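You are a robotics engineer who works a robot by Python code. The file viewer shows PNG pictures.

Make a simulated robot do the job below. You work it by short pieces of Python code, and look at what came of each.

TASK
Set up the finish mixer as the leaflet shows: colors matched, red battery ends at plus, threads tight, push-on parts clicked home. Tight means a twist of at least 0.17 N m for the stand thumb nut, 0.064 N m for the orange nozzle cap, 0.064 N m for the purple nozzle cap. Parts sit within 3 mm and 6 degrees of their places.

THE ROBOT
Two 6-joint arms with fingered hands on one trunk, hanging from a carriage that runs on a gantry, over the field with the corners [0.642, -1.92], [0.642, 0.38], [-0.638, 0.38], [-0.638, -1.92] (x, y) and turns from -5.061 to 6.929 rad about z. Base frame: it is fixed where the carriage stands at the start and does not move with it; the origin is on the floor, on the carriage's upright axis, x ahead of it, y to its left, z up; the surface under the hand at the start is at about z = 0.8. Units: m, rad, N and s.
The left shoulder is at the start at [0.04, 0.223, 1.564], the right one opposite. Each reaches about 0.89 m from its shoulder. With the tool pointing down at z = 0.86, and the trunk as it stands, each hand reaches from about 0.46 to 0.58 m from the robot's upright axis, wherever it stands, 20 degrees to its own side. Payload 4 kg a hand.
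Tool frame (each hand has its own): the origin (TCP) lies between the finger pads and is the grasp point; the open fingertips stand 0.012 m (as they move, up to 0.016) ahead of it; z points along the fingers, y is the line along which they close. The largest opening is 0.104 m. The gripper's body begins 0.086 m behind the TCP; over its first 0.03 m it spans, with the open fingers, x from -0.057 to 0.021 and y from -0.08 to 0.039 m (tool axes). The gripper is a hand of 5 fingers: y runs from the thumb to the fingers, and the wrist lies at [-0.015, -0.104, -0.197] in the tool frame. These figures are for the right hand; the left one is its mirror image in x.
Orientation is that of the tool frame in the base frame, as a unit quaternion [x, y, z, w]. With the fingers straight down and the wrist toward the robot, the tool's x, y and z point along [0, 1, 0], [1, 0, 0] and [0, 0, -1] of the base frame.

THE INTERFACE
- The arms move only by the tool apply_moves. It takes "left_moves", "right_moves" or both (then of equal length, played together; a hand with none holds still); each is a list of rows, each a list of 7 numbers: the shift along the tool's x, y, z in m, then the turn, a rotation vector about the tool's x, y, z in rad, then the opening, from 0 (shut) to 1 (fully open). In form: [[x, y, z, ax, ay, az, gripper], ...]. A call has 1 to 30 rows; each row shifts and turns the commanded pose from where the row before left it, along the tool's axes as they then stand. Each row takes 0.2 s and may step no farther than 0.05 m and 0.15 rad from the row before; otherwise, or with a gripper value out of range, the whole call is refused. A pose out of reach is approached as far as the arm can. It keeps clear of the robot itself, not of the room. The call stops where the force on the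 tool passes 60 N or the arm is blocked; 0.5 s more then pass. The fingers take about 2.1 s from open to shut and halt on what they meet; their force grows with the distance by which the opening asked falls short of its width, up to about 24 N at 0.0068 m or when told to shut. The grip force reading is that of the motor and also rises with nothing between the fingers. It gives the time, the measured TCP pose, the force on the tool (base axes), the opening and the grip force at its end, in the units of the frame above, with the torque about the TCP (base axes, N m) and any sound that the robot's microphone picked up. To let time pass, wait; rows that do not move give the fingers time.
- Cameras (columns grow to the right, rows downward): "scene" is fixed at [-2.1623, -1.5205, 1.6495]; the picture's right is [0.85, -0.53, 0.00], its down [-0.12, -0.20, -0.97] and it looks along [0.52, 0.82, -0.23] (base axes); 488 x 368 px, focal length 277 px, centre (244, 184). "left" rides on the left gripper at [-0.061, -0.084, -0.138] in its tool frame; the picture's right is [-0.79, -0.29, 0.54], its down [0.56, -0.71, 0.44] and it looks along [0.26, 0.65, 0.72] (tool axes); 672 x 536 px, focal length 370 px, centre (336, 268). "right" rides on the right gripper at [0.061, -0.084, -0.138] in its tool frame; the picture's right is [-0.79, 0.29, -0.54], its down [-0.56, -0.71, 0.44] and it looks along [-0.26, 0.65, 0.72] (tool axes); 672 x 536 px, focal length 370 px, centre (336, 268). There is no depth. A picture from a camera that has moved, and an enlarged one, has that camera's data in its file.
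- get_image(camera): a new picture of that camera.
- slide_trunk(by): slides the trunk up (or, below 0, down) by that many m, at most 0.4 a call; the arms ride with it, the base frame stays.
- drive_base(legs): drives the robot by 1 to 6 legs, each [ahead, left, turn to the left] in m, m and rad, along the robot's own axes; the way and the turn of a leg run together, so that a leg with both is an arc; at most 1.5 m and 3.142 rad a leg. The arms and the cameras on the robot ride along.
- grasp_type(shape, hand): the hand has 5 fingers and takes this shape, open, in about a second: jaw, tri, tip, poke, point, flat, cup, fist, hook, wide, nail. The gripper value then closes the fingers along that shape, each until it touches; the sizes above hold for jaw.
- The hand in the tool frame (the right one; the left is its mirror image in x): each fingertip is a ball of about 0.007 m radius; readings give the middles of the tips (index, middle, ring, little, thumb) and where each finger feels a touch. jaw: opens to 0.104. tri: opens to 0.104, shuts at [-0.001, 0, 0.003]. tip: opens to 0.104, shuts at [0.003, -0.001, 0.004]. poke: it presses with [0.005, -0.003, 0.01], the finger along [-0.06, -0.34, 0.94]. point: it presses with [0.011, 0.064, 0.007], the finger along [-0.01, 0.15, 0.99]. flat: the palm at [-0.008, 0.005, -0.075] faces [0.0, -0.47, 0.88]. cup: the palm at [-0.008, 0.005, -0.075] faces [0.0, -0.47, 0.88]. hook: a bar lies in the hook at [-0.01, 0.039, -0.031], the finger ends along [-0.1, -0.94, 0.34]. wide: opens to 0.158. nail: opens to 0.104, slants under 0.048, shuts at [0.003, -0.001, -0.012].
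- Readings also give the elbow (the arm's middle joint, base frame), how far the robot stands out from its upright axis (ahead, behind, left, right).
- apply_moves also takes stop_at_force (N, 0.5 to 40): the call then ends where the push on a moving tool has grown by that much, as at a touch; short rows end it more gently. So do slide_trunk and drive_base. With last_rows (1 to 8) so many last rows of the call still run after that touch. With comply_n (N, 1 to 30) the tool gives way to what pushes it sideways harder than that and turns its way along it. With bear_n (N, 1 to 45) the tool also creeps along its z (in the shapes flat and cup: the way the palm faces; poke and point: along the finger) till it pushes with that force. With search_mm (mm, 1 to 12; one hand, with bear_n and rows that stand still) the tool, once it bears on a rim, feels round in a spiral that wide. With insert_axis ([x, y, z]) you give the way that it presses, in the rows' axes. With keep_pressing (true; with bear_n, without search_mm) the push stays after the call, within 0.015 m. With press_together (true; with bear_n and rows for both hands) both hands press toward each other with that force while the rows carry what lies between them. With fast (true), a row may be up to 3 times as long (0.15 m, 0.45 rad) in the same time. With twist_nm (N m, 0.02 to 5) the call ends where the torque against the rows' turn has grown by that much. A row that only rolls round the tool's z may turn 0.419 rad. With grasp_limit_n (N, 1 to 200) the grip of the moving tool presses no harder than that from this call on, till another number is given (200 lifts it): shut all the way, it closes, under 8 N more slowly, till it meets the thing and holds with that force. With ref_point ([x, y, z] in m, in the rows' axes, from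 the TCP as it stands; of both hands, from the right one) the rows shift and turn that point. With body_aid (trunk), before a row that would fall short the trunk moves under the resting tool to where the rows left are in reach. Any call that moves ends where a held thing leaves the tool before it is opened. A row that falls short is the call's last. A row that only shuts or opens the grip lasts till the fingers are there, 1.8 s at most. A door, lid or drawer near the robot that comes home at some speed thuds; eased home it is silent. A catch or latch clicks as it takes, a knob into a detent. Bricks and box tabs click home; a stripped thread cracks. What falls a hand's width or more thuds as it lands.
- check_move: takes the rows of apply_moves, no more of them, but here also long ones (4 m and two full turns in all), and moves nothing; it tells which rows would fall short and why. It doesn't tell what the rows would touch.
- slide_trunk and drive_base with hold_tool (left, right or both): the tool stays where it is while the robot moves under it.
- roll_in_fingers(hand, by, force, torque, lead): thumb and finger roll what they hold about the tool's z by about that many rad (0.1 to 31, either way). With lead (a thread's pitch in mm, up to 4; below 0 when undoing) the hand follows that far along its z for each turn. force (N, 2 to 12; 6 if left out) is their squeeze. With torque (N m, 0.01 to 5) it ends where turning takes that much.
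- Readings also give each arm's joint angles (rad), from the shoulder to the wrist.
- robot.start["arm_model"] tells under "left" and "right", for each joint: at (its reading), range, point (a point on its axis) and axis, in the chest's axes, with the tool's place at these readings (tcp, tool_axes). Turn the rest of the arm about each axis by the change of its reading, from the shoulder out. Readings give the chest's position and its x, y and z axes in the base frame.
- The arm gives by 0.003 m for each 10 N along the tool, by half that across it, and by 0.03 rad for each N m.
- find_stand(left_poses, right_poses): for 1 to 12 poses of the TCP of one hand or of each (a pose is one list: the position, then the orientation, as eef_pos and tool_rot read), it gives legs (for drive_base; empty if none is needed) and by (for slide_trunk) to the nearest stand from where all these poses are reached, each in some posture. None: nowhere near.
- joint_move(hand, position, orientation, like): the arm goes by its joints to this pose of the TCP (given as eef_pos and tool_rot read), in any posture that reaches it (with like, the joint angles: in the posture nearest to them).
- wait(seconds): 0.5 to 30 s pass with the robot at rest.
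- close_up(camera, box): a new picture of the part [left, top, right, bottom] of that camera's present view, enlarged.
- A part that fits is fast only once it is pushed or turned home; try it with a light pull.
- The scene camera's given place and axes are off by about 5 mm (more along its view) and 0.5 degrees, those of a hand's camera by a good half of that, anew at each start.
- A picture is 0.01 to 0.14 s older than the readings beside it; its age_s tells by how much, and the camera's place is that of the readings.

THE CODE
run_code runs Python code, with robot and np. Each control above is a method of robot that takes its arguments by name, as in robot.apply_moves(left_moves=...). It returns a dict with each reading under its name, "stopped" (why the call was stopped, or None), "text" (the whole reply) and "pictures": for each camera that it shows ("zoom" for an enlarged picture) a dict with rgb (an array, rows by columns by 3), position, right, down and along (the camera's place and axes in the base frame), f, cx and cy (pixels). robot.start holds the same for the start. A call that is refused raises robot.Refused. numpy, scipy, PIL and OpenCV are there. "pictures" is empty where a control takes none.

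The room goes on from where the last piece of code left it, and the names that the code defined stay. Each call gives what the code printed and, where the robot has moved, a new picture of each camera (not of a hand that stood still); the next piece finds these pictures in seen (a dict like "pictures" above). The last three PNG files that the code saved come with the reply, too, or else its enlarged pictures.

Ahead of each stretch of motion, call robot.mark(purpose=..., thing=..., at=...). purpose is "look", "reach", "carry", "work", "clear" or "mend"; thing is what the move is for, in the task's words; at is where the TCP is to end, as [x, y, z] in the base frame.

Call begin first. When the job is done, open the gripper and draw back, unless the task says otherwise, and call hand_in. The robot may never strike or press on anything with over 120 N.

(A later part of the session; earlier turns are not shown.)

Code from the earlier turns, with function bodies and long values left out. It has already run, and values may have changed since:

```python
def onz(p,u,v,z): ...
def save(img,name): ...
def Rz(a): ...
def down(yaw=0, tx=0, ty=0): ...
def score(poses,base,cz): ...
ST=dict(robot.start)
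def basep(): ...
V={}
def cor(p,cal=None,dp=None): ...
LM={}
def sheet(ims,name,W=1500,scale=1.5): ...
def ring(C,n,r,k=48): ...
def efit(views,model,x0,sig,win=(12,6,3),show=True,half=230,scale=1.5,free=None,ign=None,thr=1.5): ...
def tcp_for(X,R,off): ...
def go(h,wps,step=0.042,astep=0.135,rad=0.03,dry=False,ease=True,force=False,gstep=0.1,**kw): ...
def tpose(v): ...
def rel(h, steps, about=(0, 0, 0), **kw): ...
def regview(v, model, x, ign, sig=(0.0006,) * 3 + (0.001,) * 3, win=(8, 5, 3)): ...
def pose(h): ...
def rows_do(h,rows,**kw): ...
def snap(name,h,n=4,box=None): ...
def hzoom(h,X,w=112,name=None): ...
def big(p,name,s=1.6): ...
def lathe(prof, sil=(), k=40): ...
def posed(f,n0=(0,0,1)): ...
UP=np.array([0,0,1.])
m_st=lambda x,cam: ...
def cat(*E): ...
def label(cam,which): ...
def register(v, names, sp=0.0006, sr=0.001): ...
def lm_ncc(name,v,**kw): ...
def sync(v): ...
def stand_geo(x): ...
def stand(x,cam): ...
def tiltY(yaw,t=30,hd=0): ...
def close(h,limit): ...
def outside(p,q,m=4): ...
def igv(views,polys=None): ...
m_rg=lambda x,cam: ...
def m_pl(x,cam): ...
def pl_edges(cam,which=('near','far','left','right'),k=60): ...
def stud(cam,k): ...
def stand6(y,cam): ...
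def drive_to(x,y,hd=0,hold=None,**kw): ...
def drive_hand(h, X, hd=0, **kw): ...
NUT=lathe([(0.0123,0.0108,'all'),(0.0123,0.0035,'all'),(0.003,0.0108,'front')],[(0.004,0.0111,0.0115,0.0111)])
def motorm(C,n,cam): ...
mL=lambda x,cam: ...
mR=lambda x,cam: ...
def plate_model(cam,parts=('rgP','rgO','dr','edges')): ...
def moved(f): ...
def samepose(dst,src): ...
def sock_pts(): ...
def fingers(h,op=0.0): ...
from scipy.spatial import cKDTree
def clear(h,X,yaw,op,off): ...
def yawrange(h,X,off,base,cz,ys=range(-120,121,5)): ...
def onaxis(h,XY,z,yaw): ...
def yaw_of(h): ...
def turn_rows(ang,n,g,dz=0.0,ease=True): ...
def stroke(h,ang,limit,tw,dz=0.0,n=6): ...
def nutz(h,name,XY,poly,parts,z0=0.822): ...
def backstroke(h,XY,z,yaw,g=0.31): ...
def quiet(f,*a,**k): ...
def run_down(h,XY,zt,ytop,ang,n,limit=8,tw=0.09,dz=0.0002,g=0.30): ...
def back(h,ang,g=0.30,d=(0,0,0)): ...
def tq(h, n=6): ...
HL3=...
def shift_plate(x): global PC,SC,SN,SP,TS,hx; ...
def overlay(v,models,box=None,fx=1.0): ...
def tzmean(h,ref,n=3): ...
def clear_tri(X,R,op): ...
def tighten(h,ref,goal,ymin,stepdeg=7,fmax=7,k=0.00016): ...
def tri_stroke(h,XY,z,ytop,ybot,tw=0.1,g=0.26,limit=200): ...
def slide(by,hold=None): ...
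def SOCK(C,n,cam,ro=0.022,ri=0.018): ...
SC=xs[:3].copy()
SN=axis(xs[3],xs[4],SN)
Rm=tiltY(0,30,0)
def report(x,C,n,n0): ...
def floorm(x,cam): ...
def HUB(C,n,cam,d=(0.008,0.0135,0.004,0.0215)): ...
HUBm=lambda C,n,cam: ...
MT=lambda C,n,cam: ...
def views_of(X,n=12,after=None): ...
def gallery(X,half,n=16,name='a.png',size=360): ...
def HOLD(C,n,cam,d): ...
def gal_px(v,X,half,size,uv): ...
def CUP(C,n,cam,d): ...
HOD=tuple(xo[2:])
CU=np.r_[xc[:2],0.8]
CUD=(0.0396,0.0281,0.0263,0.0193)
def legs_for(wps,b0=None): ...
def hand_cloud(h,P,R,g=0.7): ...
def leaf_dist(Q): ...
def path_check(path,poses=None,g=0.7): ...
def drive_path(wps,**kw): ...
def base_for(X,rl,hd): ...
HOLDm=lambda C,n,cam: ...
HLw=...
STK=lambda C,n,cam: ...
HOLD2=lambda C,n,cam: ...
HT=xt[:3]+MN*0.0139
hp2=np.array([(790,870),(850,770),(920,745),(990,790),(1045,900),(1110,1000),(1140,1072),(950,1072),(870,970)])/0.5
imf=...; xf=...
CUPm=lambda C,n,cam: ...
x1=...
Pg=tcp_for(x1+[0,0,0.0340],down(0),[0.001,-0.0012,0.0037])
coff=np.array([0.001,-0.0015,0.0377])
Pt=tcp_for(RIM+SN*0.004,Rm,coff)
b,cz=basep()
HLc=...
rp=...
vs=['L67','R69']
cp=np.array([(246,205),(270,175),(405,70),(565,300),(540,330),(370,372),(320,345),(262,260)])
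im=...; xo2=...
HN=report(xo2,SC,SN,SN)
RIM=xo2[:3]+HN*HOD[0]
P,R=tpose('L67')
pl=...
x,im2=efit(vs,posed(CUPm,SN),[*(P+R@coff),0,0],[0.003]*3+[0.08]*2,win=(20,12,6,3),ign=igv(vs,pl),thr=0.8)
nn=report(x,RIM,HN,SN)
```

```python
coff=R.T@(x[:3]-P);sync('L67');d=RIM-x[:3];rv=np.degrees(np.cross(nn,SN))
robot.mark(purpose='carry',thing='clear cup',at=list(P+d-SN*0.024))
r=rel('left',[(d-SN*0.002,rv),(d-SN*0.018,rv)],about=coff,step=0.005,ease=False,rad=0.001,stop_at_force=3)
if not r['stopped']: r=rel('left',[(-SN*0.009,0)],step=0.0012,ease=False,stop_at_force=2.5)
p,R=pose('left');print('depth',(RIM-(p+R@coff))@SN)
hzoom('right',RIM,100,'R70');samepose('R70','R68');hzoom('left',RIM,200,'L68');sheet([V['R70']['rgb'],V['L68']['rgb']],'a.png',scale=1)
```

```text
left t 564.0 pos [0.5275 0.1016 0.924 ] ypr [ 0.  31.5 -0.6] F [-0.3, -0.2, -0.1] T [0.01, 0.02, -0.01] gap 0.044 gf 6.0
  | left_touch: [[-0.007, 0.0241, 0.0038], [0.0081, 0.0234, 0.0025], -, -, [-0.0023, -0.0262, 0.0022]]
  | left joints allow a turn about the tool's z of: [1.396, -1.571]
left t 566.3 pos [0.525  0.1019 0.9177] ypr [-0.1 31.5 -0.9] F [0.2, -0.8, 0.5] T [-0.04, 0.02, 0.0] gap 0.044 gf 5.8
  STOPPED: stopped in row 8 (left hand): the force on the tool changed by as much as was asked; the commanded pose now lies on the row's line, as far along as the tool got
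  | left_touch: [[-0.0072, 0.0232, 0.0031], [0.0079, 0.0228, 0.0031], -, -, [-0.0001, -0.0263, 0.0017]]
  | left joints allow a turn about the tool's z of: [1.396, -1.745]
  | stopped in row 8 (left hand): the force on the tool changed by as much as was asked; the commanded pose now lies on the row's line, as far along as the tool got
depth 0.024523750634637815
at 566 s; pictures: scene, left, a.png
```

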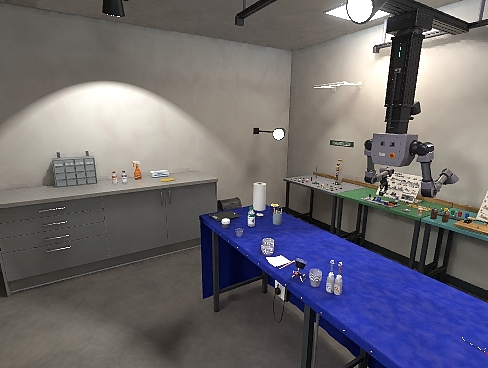

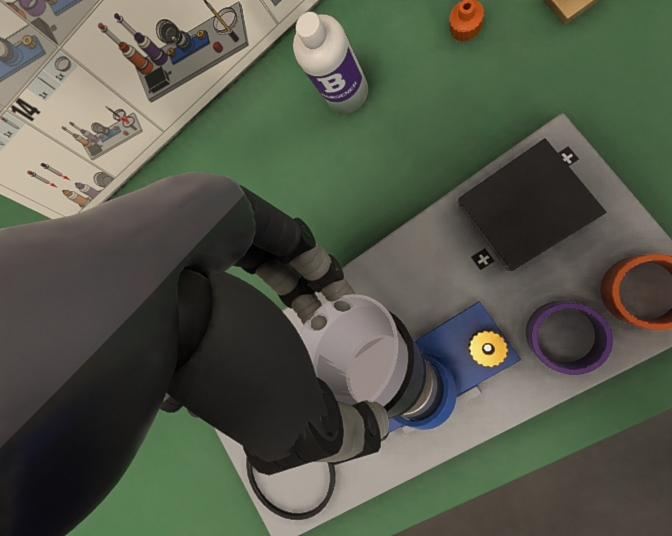

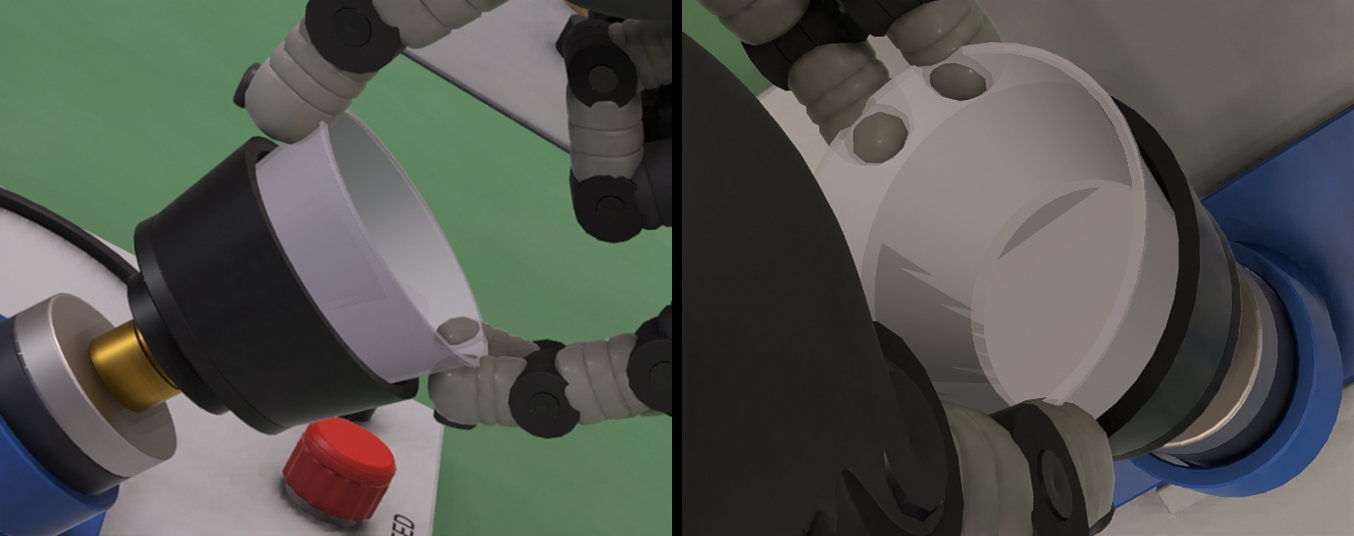

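```python
p,R=pose('left')
robot.mark(purpose='clear',thing='clear cup',at=list(p+SN*0.035))
rows_do('left',[[0,0,0,0,0,0,0.72]]);assert ST['left_finger_gap']>0.066
p,R=pose('left');b,cz=basep()
go('left',[(p+SN*0.035,R,0.72),(np.array([b[0]+0.46,b[1]+0.30,0.97]),down(10),0.30)],rad=0.012)
hzoom('right',SC+SN*0.035,168,'R71');hzoom('right',RIM,100,'R72');snap('L69','left');snap('R73','right')
sheet([V['R71']['rgb'],V['R72']['rgb']],'a.png',scale=1)
gallery(np.array([0.7864,-0.2507,0.8062]),0.02,12,'b.png',240)
big(V['L23'],'c.png',0.5)
```

```text
left t 568.1 pos [0.525  0.1019 0.9176] ypr [-0.1 31.5 -0.9] F [0.7, -0.1, 0.2] T [-0.02, 0.02, -0.02] gap 0.0747 gf 0.0
  | left_mean force: [0.06, -0.15, 0.34]
  | right_mean force: [0.13, -0.09, 0.05]
  | left joints allow a turn about the tool's z of: [1.396, -1.745]
left t 570.0 pos [0.5613 0.0988 0.9701] ypr [10.1  0.1 -0.1] F [-0.3, 0.2, -1.4] T [0.01, -0.03, 0.0] gap 0.0341 gf 3.6
  | left joints allow a turn about the tool's z of: [1.92, -1.047]
at 570 s; pictures: scene, left, a.png, b.png, c.png
```

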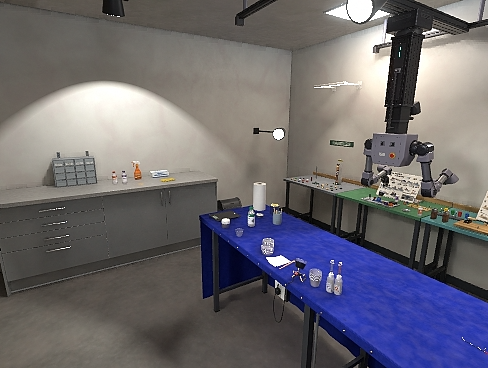

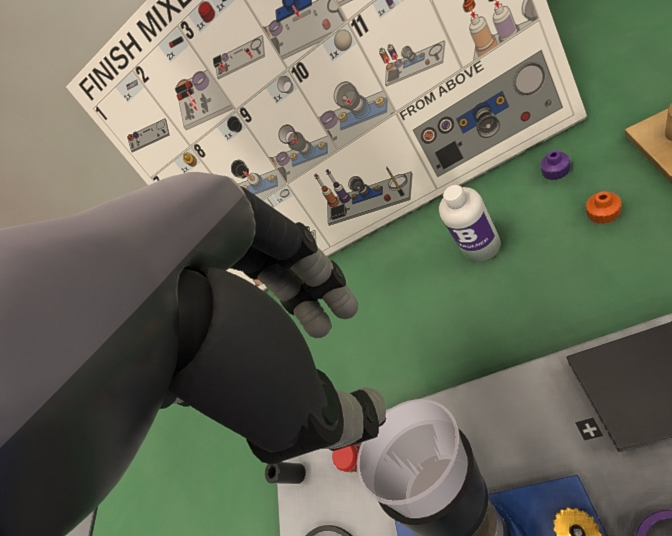

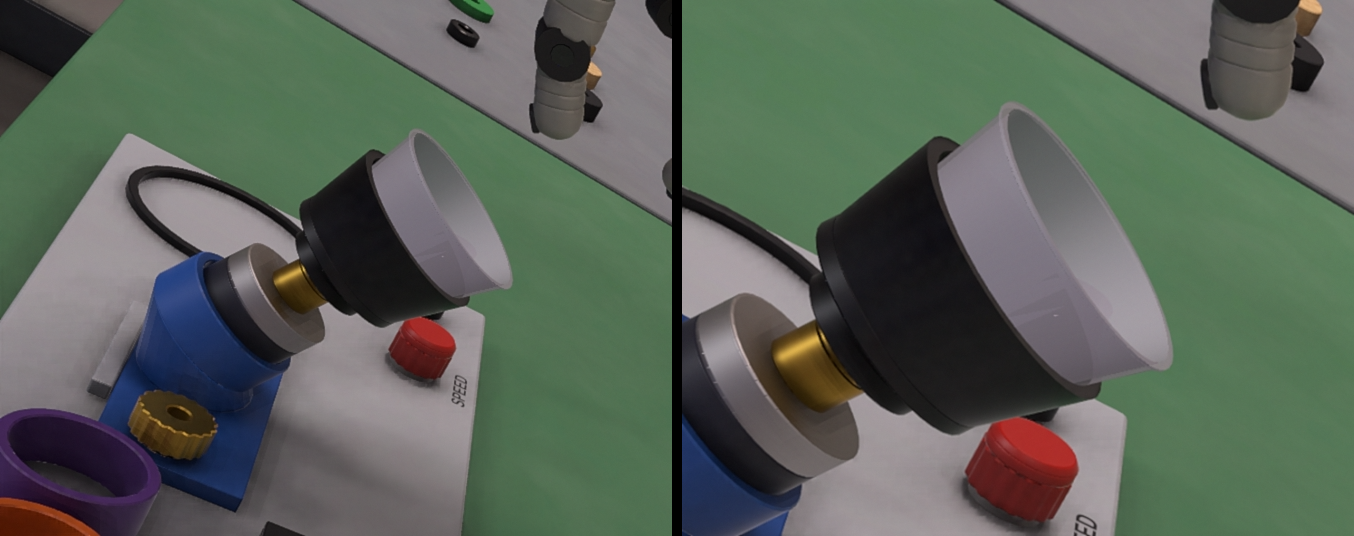

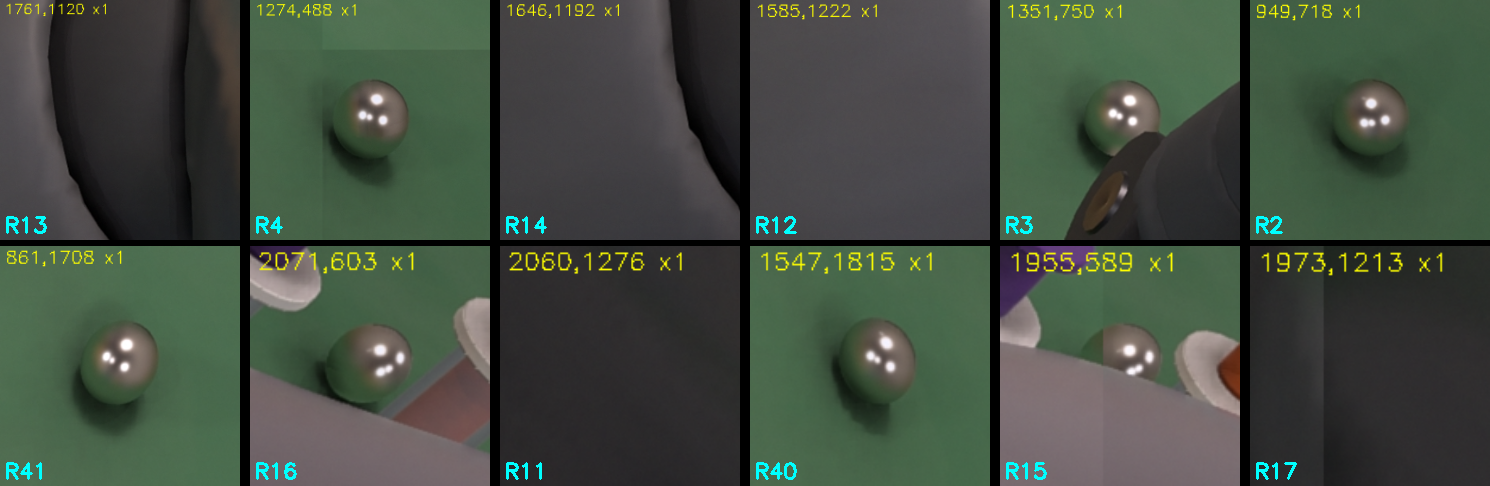

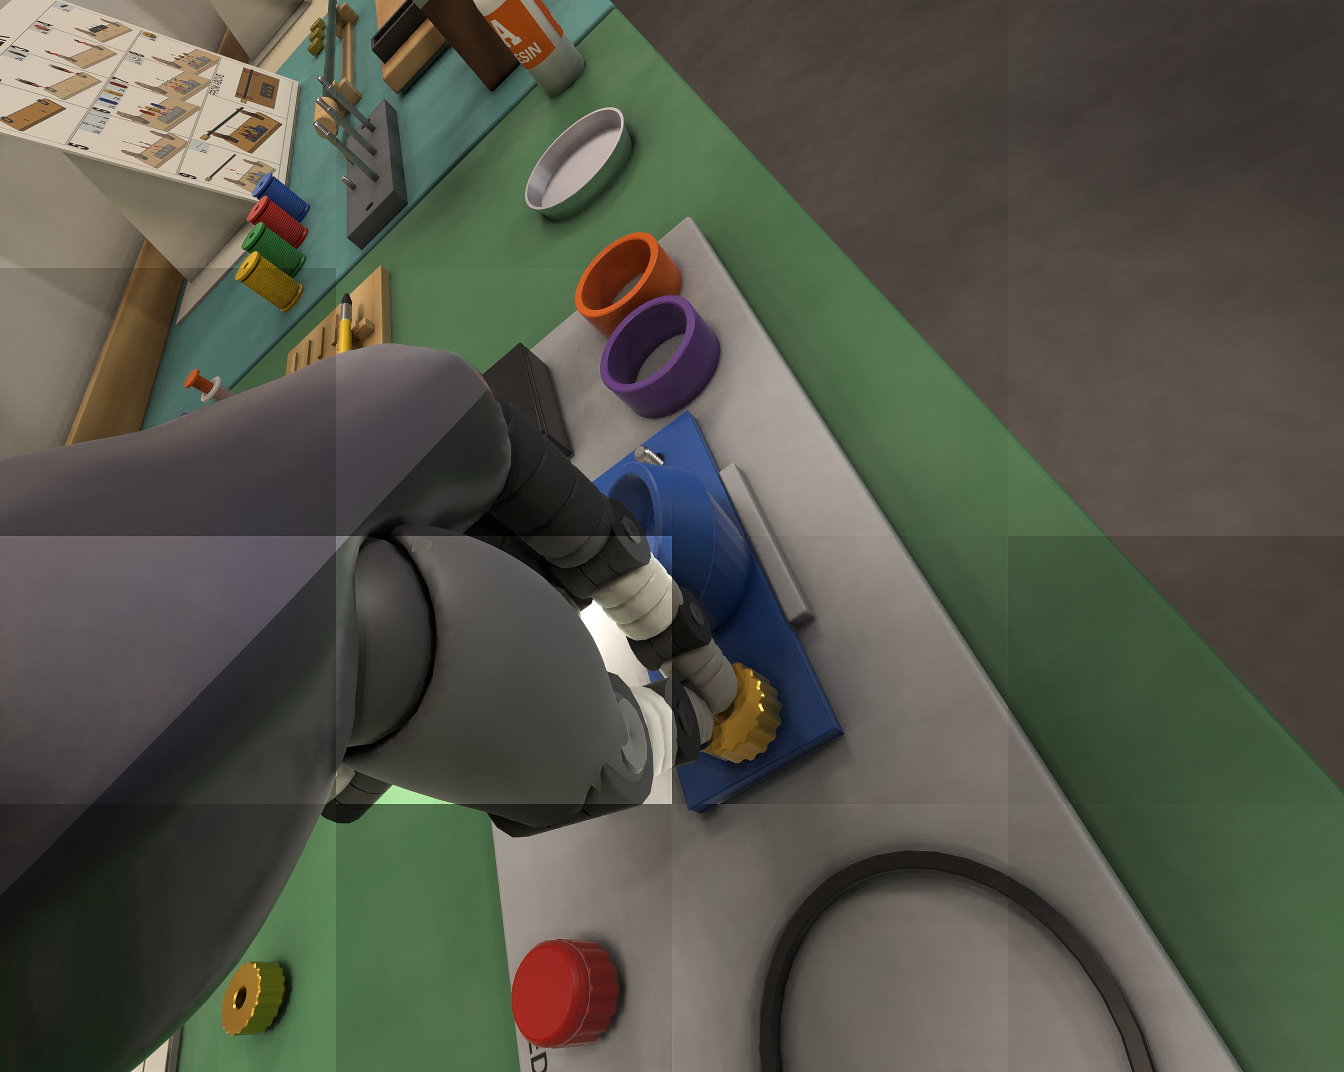

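```python
p=cor(V['L23']);print(onz(p,287/0.5,203/0.5,0.8),onz(p,300/0.5,82/0.5,0.8),onz(p,180/0.5,322/0.5,0.8))
samepose('R72','R68')
regview('L69',lambda x,cam:cat(plate_model(cam,('edges','L')),NUT(np.r_[LM['studR'][:2],0.8198],UP,cam)),None,igv(['L69'],{'L69':[HL3,np.array([(350,430),(420,390),(470,430),(510,536),(400,536)])*4]}),win=(14,8,4))
RIMC=lambda C,n,cam:lathe([(CUD[0]-0.0003,CUD[1],'back'),(CUD[0],CUD[2],'all')],[(0.027,0.0250,0.037,0.0272)],k=50)(C,n,cam)
xc2,im=efit(['L69','R72'],posed(RIMC,SN),[*(RIM-SN*0.0245),0,0],[0.002]*3+[0.03]*2,win=(12,6,3),ign=igv(['L69','R72'],{'L69':[HL3]}));CN=report(xc2,RIM,SN,SN);CR=xc2[:3]+CN*CUD[0];print(CR);sheet(im,'a.png',scale=0.7)
BL=np.array([0.7864,-0.2507,0.8062])
b,cz=basep();rl=Rz(-b[2])@(pose('left')[0]-[b[0],b[1],0])
wps=[base_for([0.66,-0.17],rl,-6),base_for(BL,rl,-12)];L,path=legs_for(wps);print(wps,path_check(path,g=0.3))
print(score([('left',BL+[0,0,0.006],down(0))],np.r_[wps[-1][:2],np.radians(-12)],cz))
```

```text
[ 0.7661 -0.6508  0.8   ] [ 0.7721 -1.0776  0.8   ] [ 0.9556 -0.6364  0.8   ]
L69 dp [-0.0426  0.6361  0.3492  4.3905  2.7293  0.6272]
along -23.9 mm lateral [ 0.3634 -0.8426 -0.2113] tilt deg [ 0.2948 -0.4998 -0.171 ]
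[0.5248 0.1001 0.9201]
[(np.float64(0.17167254457716558), np.float64(-0.42033134349076773), -6), (np.float64(0.2745809028296995), np.float64(-0.4486158837117721), -12)] {'left': (np.float64(0.093), np.float64(0.837)), 'right': (np.float64(0.318), np.float64(0.775))}
[np.float64(0.10834161545780055)]
at 570 s; pictures: a.png
```

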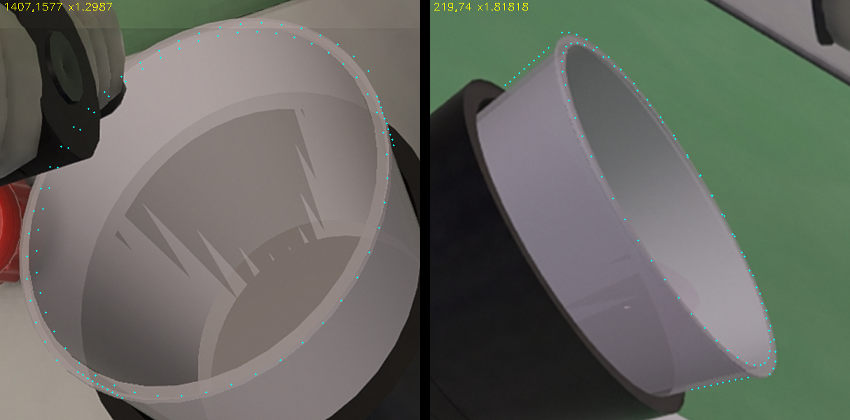

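```python
wps=[base_for(BL,rl,-12)];print(path_check(legs_for(wps)[1],g=0.3))
Pg=tcp_for([BL[0],BL[1],0.8088],down(0),[0.0012,0.001,0.0037])
robot.mark(purpose='reach',thing='steel ball',at=list(Pg))
drive_path(wps)
go('left',[(Pg+[0,0,0.022],down(0),0.24)])
snap('L70','left');snap('R74','right');big(V['L70'],'a.png',0.5);big(V['R74'],'b.png',0.5);print(ST['left_fingertips'])
```

```text
{'left': (np.float64(0.07), np.float64(0.837)), 'right': (np.float64(0.318), np.float64(0.775))}
base [ 0.2718 -0.4461 -0.2079] 1.4266 None L [ 0.7843 -0.2481  0.9698] R [ 0.706  -0.6614  1.0304]
left t 573.8 pos [ 0.7862 -0.2521  0.834 ] ypr [ 0.1 -0.   0. ] F [0.0, 0.3, -0.4] T [0.0, -0.02, -0.02] gap 0.024 gf 0.1
  | left joints allow a turn about the tool's z of: [2.618, -2.618]
[[-0.0073, 0.0198, 0.0034], [0.0094, 0.0207, 0.0041], [0.0257, -0.0075, -0.0546], [0.0423, -0.0097, -0.0619], [-0.0005, -0.0195, 0.0026]]
at 574 s; pictures: scene, right, left, a.png, b.png
```

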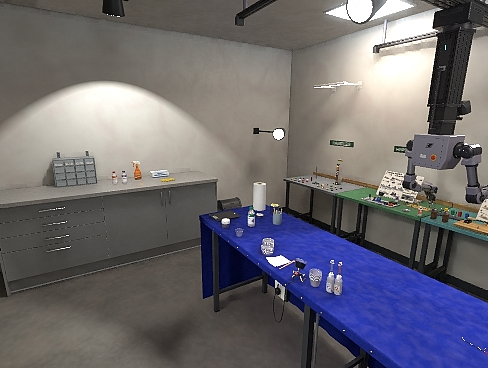

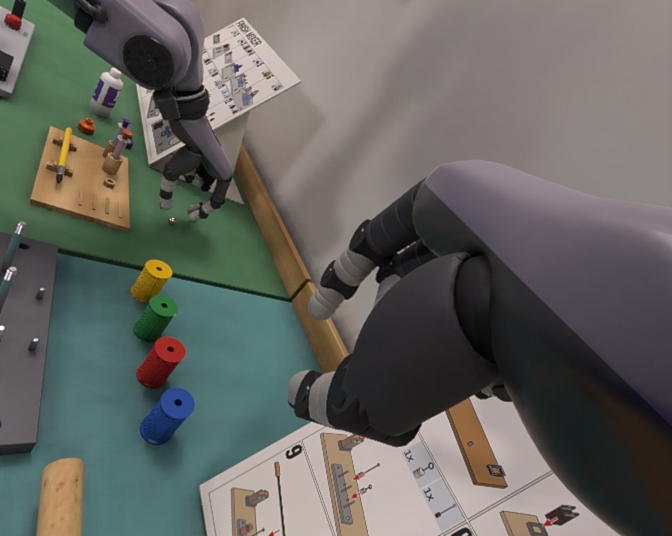

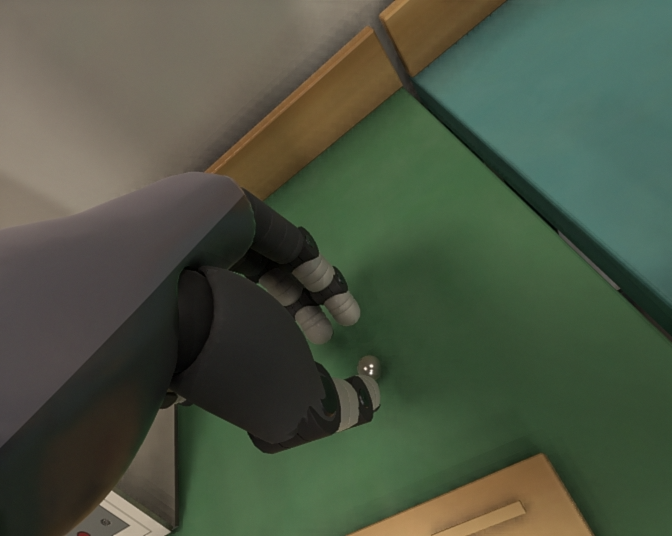

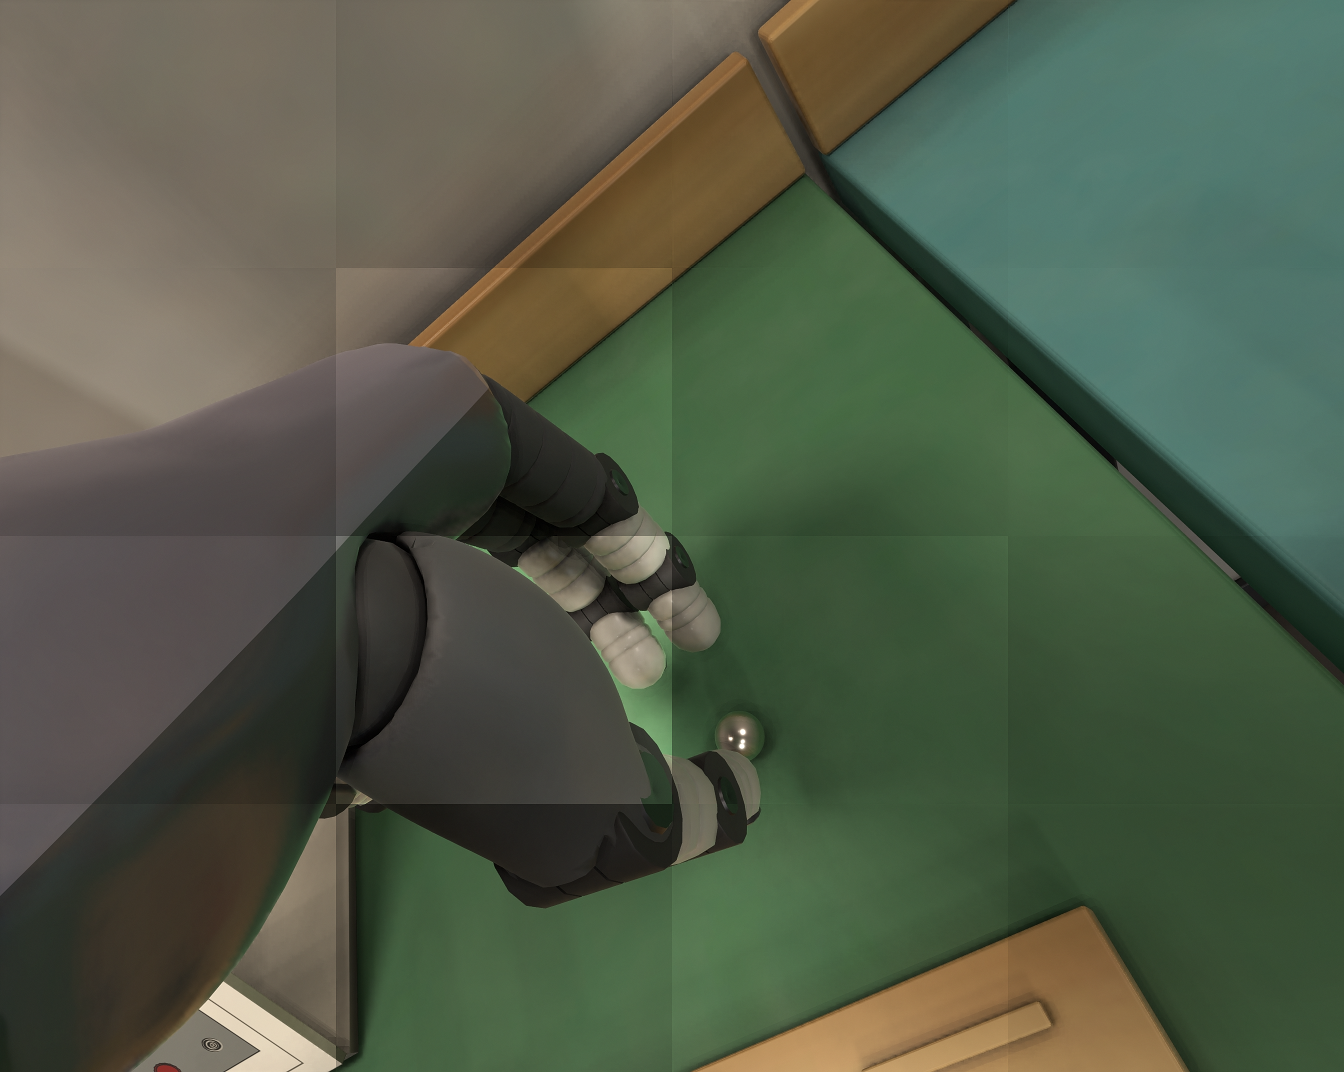

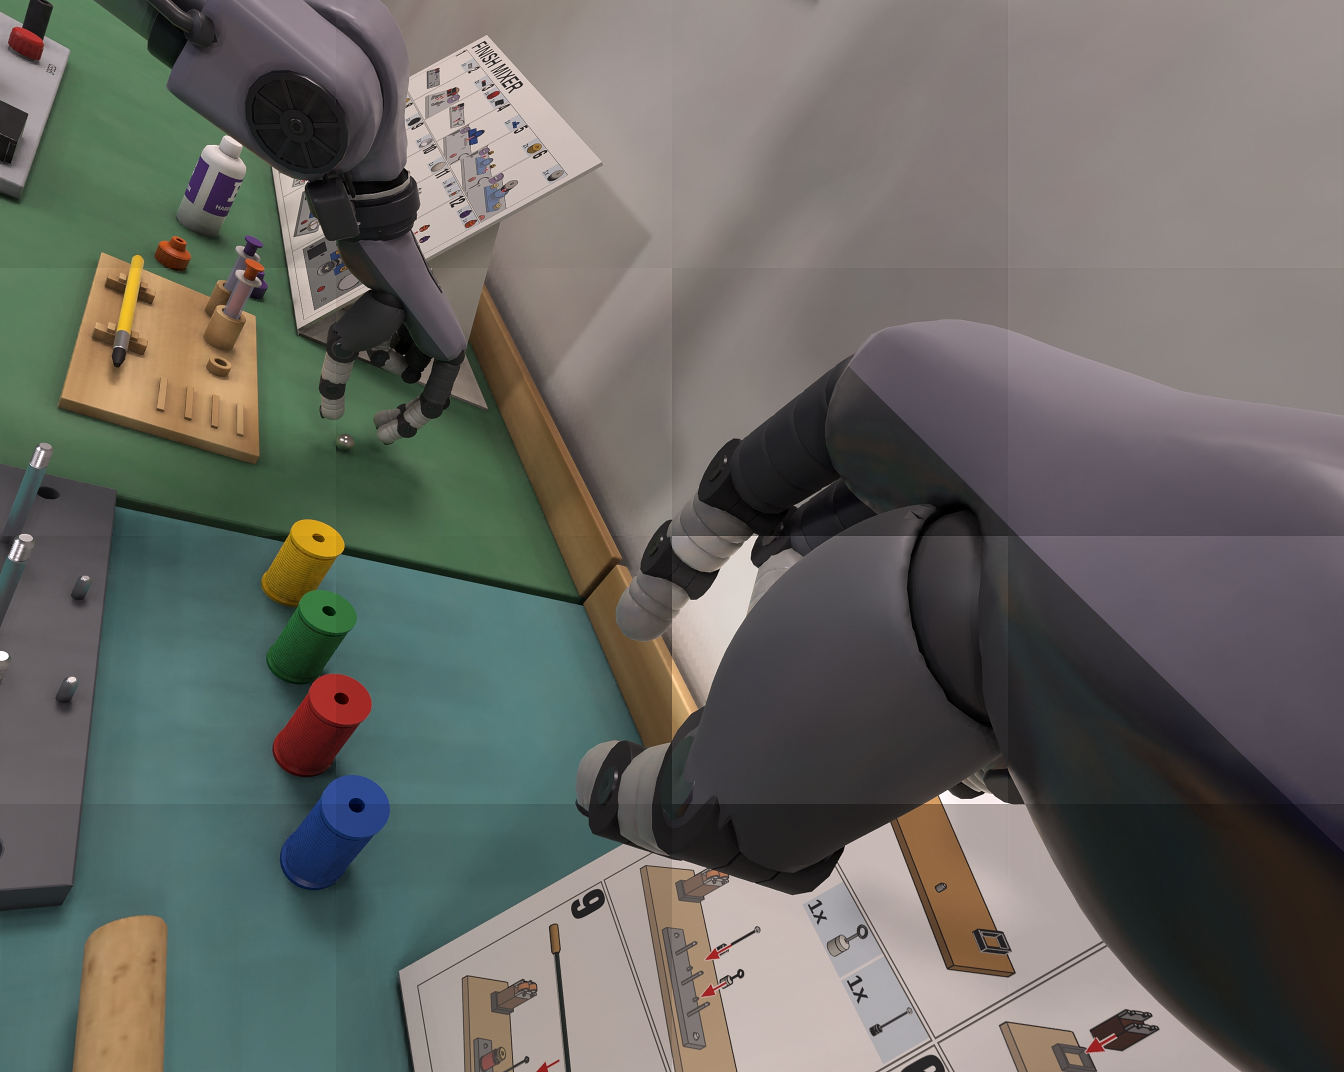

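```python
def sphere(C,cam,r):
    n=(cam-C)/np.linalg.norm(cam-C);P,T,D=ring(C,n,r,40);return P,T
x1,im=efit(['L70'],lambda x,cam:sphere(np.r_[x[:2],0.8062],cam,x[2]),[*BL[:2],0.0062],[0.002,0.002,0.0003],win=(12,6,3),ign=igv(['L70'],{'L70':[np.array([(660,755),(720,750),(750,758),(770,850),(660,880)])/0.5]}));print(x1);sheet(im,'a.png',scale=0.7)
Pg=tcp_for([x1[0],x1[1],0.8088],down(0),[0.0012,0.0012,0.0037])
go('left',[(Pg+[0,0,0.01],down(0),0.22),(Pg+[0,0,0.003],down(0),0.21)],step=0.007,rad=0.003,stop_at_force=3)
go('left',[(Pg+[0,0,-0.0015],down(0),0.21)],step=0.0012,ease=False,stop_at_force=2.5)
close('left',5)
hzoom('left',BL,112,'L71');save(V['L71']['rgb'],'b.png')
```

```text
[ 0.7858 -0.2509  0.0063]
left t 575.0 pos [ 0.7851 -0.2524  0.8158] ypr [ 0.1 -0.   0. ] F [0.2, 0.1, -1.0] T [0.0, 0.0, -0.01] gap 0.0221 gf 0.2
  | left joints allow a turn about the tool's z of: [2.443, -2.443]
left t 577.5 pos [ 0.7833 -0.2521  0.8118] ypr [ 0.1 -0.   0.2] F [-0.2, -0.2, 0.4] T [0.03, 0.0, -0.01] gap 0.0216 gf 0.1
  STOPPED: stopped in row 5 (left hand): the force on the tool changed by as much as was asked; the commanded pose now lies on the row's line, as far along as the tool got
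  | left_touch: [-, -, -, -, [-0.0034, -0.0216, 0.0123]]
  | left joints allow a turn about the tool's z of: [2.443, -2.443]
  | stopped in row 5 (left hand): the force on the tool changed by as much as was asked; the commanded pose now lies on the row's line, as far along as the tool got
left t 579.3 pos [ 0.7832 -0.252   0.8118] ypr [ 0.1 -0.1  0.1] F [-0.4, -0.8, 1.4] T [0.0, 0.01, -0.01] gap 0.0042 gf 3.4
  | left_mean force: [-0.01, -0.24, 1.23]
  | left_touch: [[-0.0032, 0.0057, 0.006], [0.0058, 0.0062, 0.0051], -, -, [0.0012, -0.0046, 0.0041]]
  | right_mean force: [-0.08, -0.13, -0.02]
  | left joints allow a turn about the tool's z of: [2.443, -2.443]
  tips [-0.0062, 0.0097, 0.0045] [0.0095, 0.01, 0.0036] [0.0003, -0.0113, 0.0027]
at 579 s; pictures: scene, left, a.png, b.png
```

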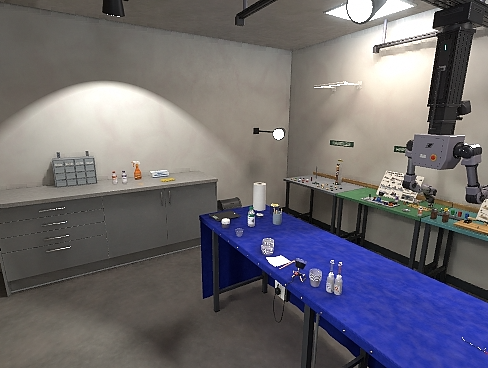

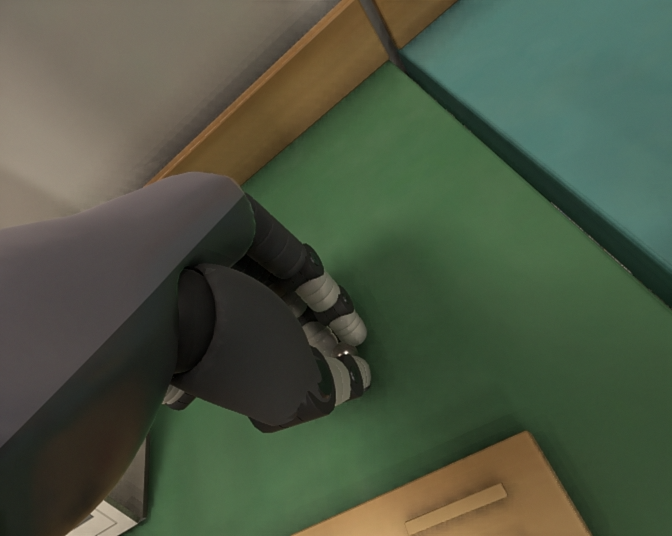

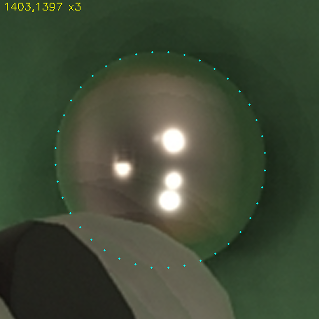

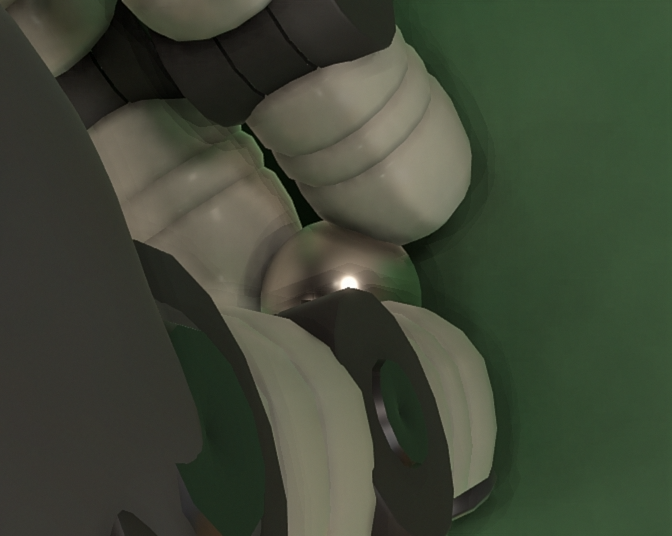

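```python
boff=np.array([0.0012,0.0012,0.0058])
Pt=tcp_for(CR-SN*0.008,Rm,boff)
robot.mark(purpose='carry',thing='steel ball',at=list(Pt))
rel('left',[([0,0,0.02],0)],step=0.008)
hzoom('left',pose('left')[0]+pose('left')[1]@boff,112,'L72');sheet([V['L71']['rgb'],V['L72']['rgb']],'b.png',scale=1);print(ST['left_fingertips'])
```

```text
left t 581.3 pos [ 0.7835 -0.2519  0.8321] ypr [ 0.1 -0.1  0.1] F [0.3, 0.6, -0.3] T [0.02, -0.01, -0.01] gap 0.0042 gf 3.8
  | left_touch: [[-0.0018, 0.005, 0.0054], [0.006, 0.0057, 0.0043], -, -, [0.001, -0.0051, 0.0047]]
  | left joints allow a turn about the tool's z of: [2.793, -2.618]
[[-0.0062, 0.0097, 0.0045], [0.0095, 0.01, 0.0036], [0.027, -0.006, -0.0627], [0.0419, -0.0095, -0.0667], [0.0003, -0.0113, 0.0027]]
at 581 s; pictures: scene, left, b.png
```

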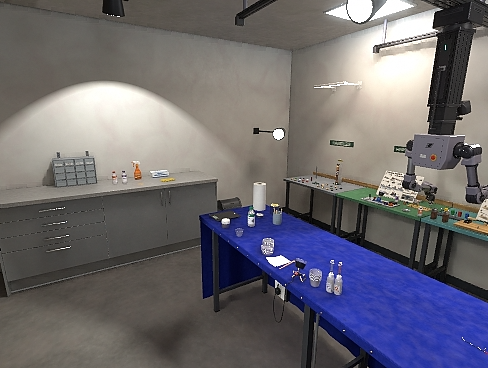

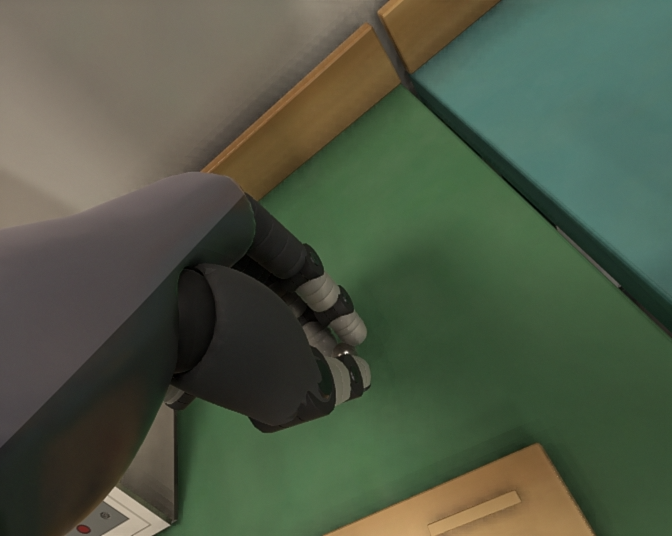

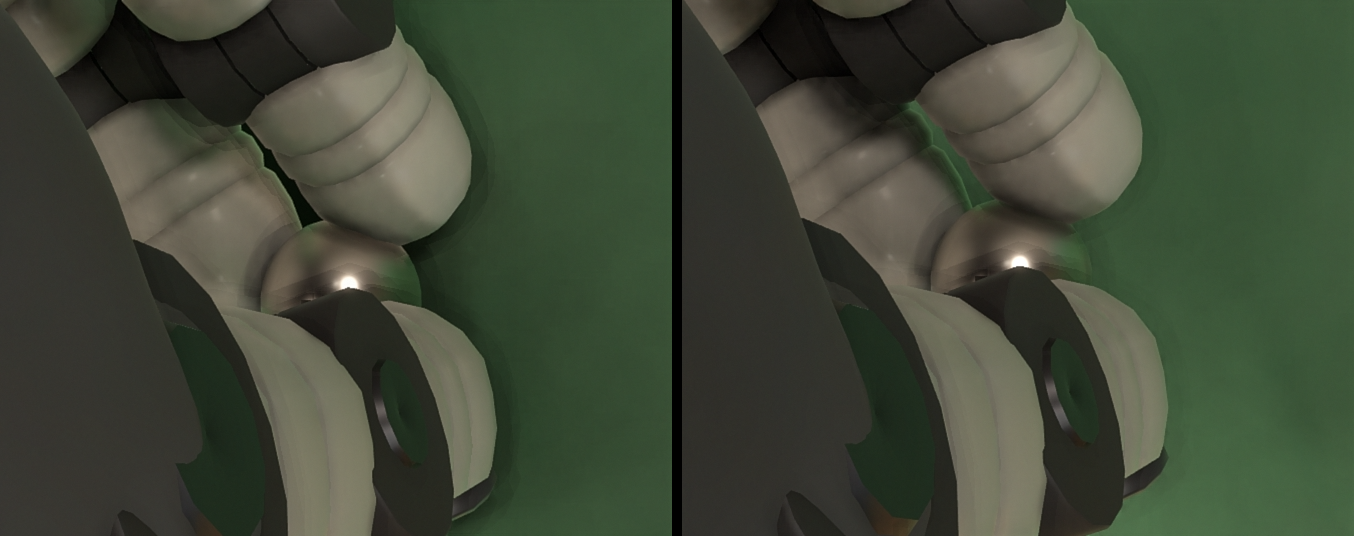

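```python
def tri_caps(op):
    ch=[([(-0.0062,0.0097+op,0.004),(-0.0075,0.020+op*0.8,-0.009),(-0.0095,0.029+op*0.45,-0.0335)],[0.0078,0.009,0.0095]),
        ([(0.0003,-0.0113-op,0.0027),(0,-0.0225-op*0.8,-0.0157),(0,-0.033-op*0.5,-0.05)],[0.0088,0.0105,0.012]),
        ([(0.0095,0.010+op,0.0036),(0.010,0.0275+op*0.8,-0.002),(0.0105,0.039+op*0.5,-0.028)],[0.0078,0.0095,0.0095])]
    P=[];r=[]
    for pts,rr in ch:
        pts=np.array(pts)
        for i in range(2):
            for t in np.linspace(0,1,8): P.append(pts[i]*(1-t)+pts[i+1]*t);r.append(rr[i]*(1-t)+rr[i+1]*t)
    return np.array(P),np.array(r)
CP=np.vstack([ring(CR-SN*d,SN,0.0263-0.22*d,120)[0] for d in np.arange(0,0.036,0.001)]+[ring(CR,SN,0.028,120)[0]]);TC=cKDTree(CP)
U=np.array([0.866,0,-0.5]);F,rr=tri_caps(0.004);best=[]
for t in(0,10,15,20,30):
    R=tiltY(0,t);bb=None
    for u in np.arange(-0.012,0.016,0.002):
        for dd in np.arange(-0.01,0.02,0.001):
            X=CR+U*u-SN*dd;c=(TC.query(tcp_for(X,R,boff)+F@R.T)[0]-rr).min()
            if c<0.003: break
            if bb is None or X[2]<bb[0]: bb=(X[2],u,dd,c)
    print(t,np.round(bb,4))
print(CR-SN*0.0305+U*0.012)
```

```text
0 [ 0.9191  0.014  -0.007   0.0032]
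10 [ 0.9174  0.014  -0.005   0.0032]
15 [ 0.9183  0.014  -0.006   0.0032]
20 [ 0.9191  0.014  -0.007   0.0032]
30 [ 0.9209  0.014  -0.009   0.003 ]
[0.5199 0.1002 0.8876]
at 581 s; pictures: none, as the robot has not moved
```

```python
Rb=tiltY(0,10)
for u in(0,0.003,0.006,0.009):
    for dd in np.arange(-0.025,0.02,0.001):
        X=CR+U*u-SN*dd;c=(TC.query(tcp_for(X,Rb,boff)+F@Rb.T)[0]-rr).min()
        if c<0.003: break
    print(u,dd-0.001,X)
Xb=CR+U*0.004+SN*0.005;Pt=tcp_for(Xb,Rb,boff)
robot.mark(purpose='carry',thing='steel ball',at=list(Pt))
b,cz=basep();Pc=np.array([b[0],b[1],0.955])+Rz(b[2])@[0.44,0.30,0]
go('left',[(pose('left')[0]+[0,0,0.06],down(0),0.0),(Pc,tiltY(0,10,np.degrees(b[2])),0.0)],step=0.035)
rl=Rz(-b[2])@(pose('left')[0]-[b[0],b[1],0])
wps=[base_for(Pt+[0.004,0,0],rl,0)];print(path_check(legs_for(wps)[1],g=0.1))
drive_path(wps)
go('left',[(Pt+[0,0,0.006],Rb,0.0)],step=0.015,stop_at_force=2)
hzoom('right',SC+SN*0.035,168,'R75');hzoom('right',CR,90,'R76');snap('L73','left')
sheet([V['R75']['rgb'],V['R76']['rgb']],'a.png',scale=1);big(V['L73'],'b.png',0.5)
```

```text
0 -0.010999999999999989 [0.5298 0.1001 0.9287]
0.003 -0.008999999999999987 [0.5314 0.1001 0.9255]
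0.006 -0.005999999999999984 [0.5325 0.1001 0.9214]
0.009 -0.003999999999999982 [0.5341 0.1001 0.9182]
left t 582.8 pos [ 0.7644 -0.2437  0.9553] ypr [-11.9  10.   -0.1] F [0.2, -0.4, 0.0] T [-0.03, -0.03, 0.04] gap 0.004 gf 4.0
  | left_touch: [[-0.0024, 0.0051, 0.0045], [0.0062, 0.0057, 0.0044], -, -, [0.0028, -0.0056, 0.0046]]
  | left joints allow a turn about the tool's z of: [1.571, -1.92]
{'left': (np.float64(0.068), np.float64(0.845)), 'right': (np.float64(0.322), np.float64(0.774))}
base [ 0.0916 -0.2024 -0.0026] 1.4264 None L [0.5326 0.0982 0.9559] R [ 0.561  -0.3232  1.0308]
left t 586.2 pos [0.5317 0.0997 0.9465] ypr [-0.1 10.  -0.2] F [-0.4, -0.3, 0.9] T [-0.02, 0.01, 0.01] gap 0.0001 gf 5.2
  STOPPED: stopped in row 2 (left hand): the held thing left the tool; the commanded pose is now the measured one
  | left joints allow a turn about the tool's z of: [1.571, -1.92]
  | stopped in row 2 (left hand): the held thing left the tool; the commanded pose is now the measured one
at 587 s; pictures: scene, right, left, a.png, b.png
```

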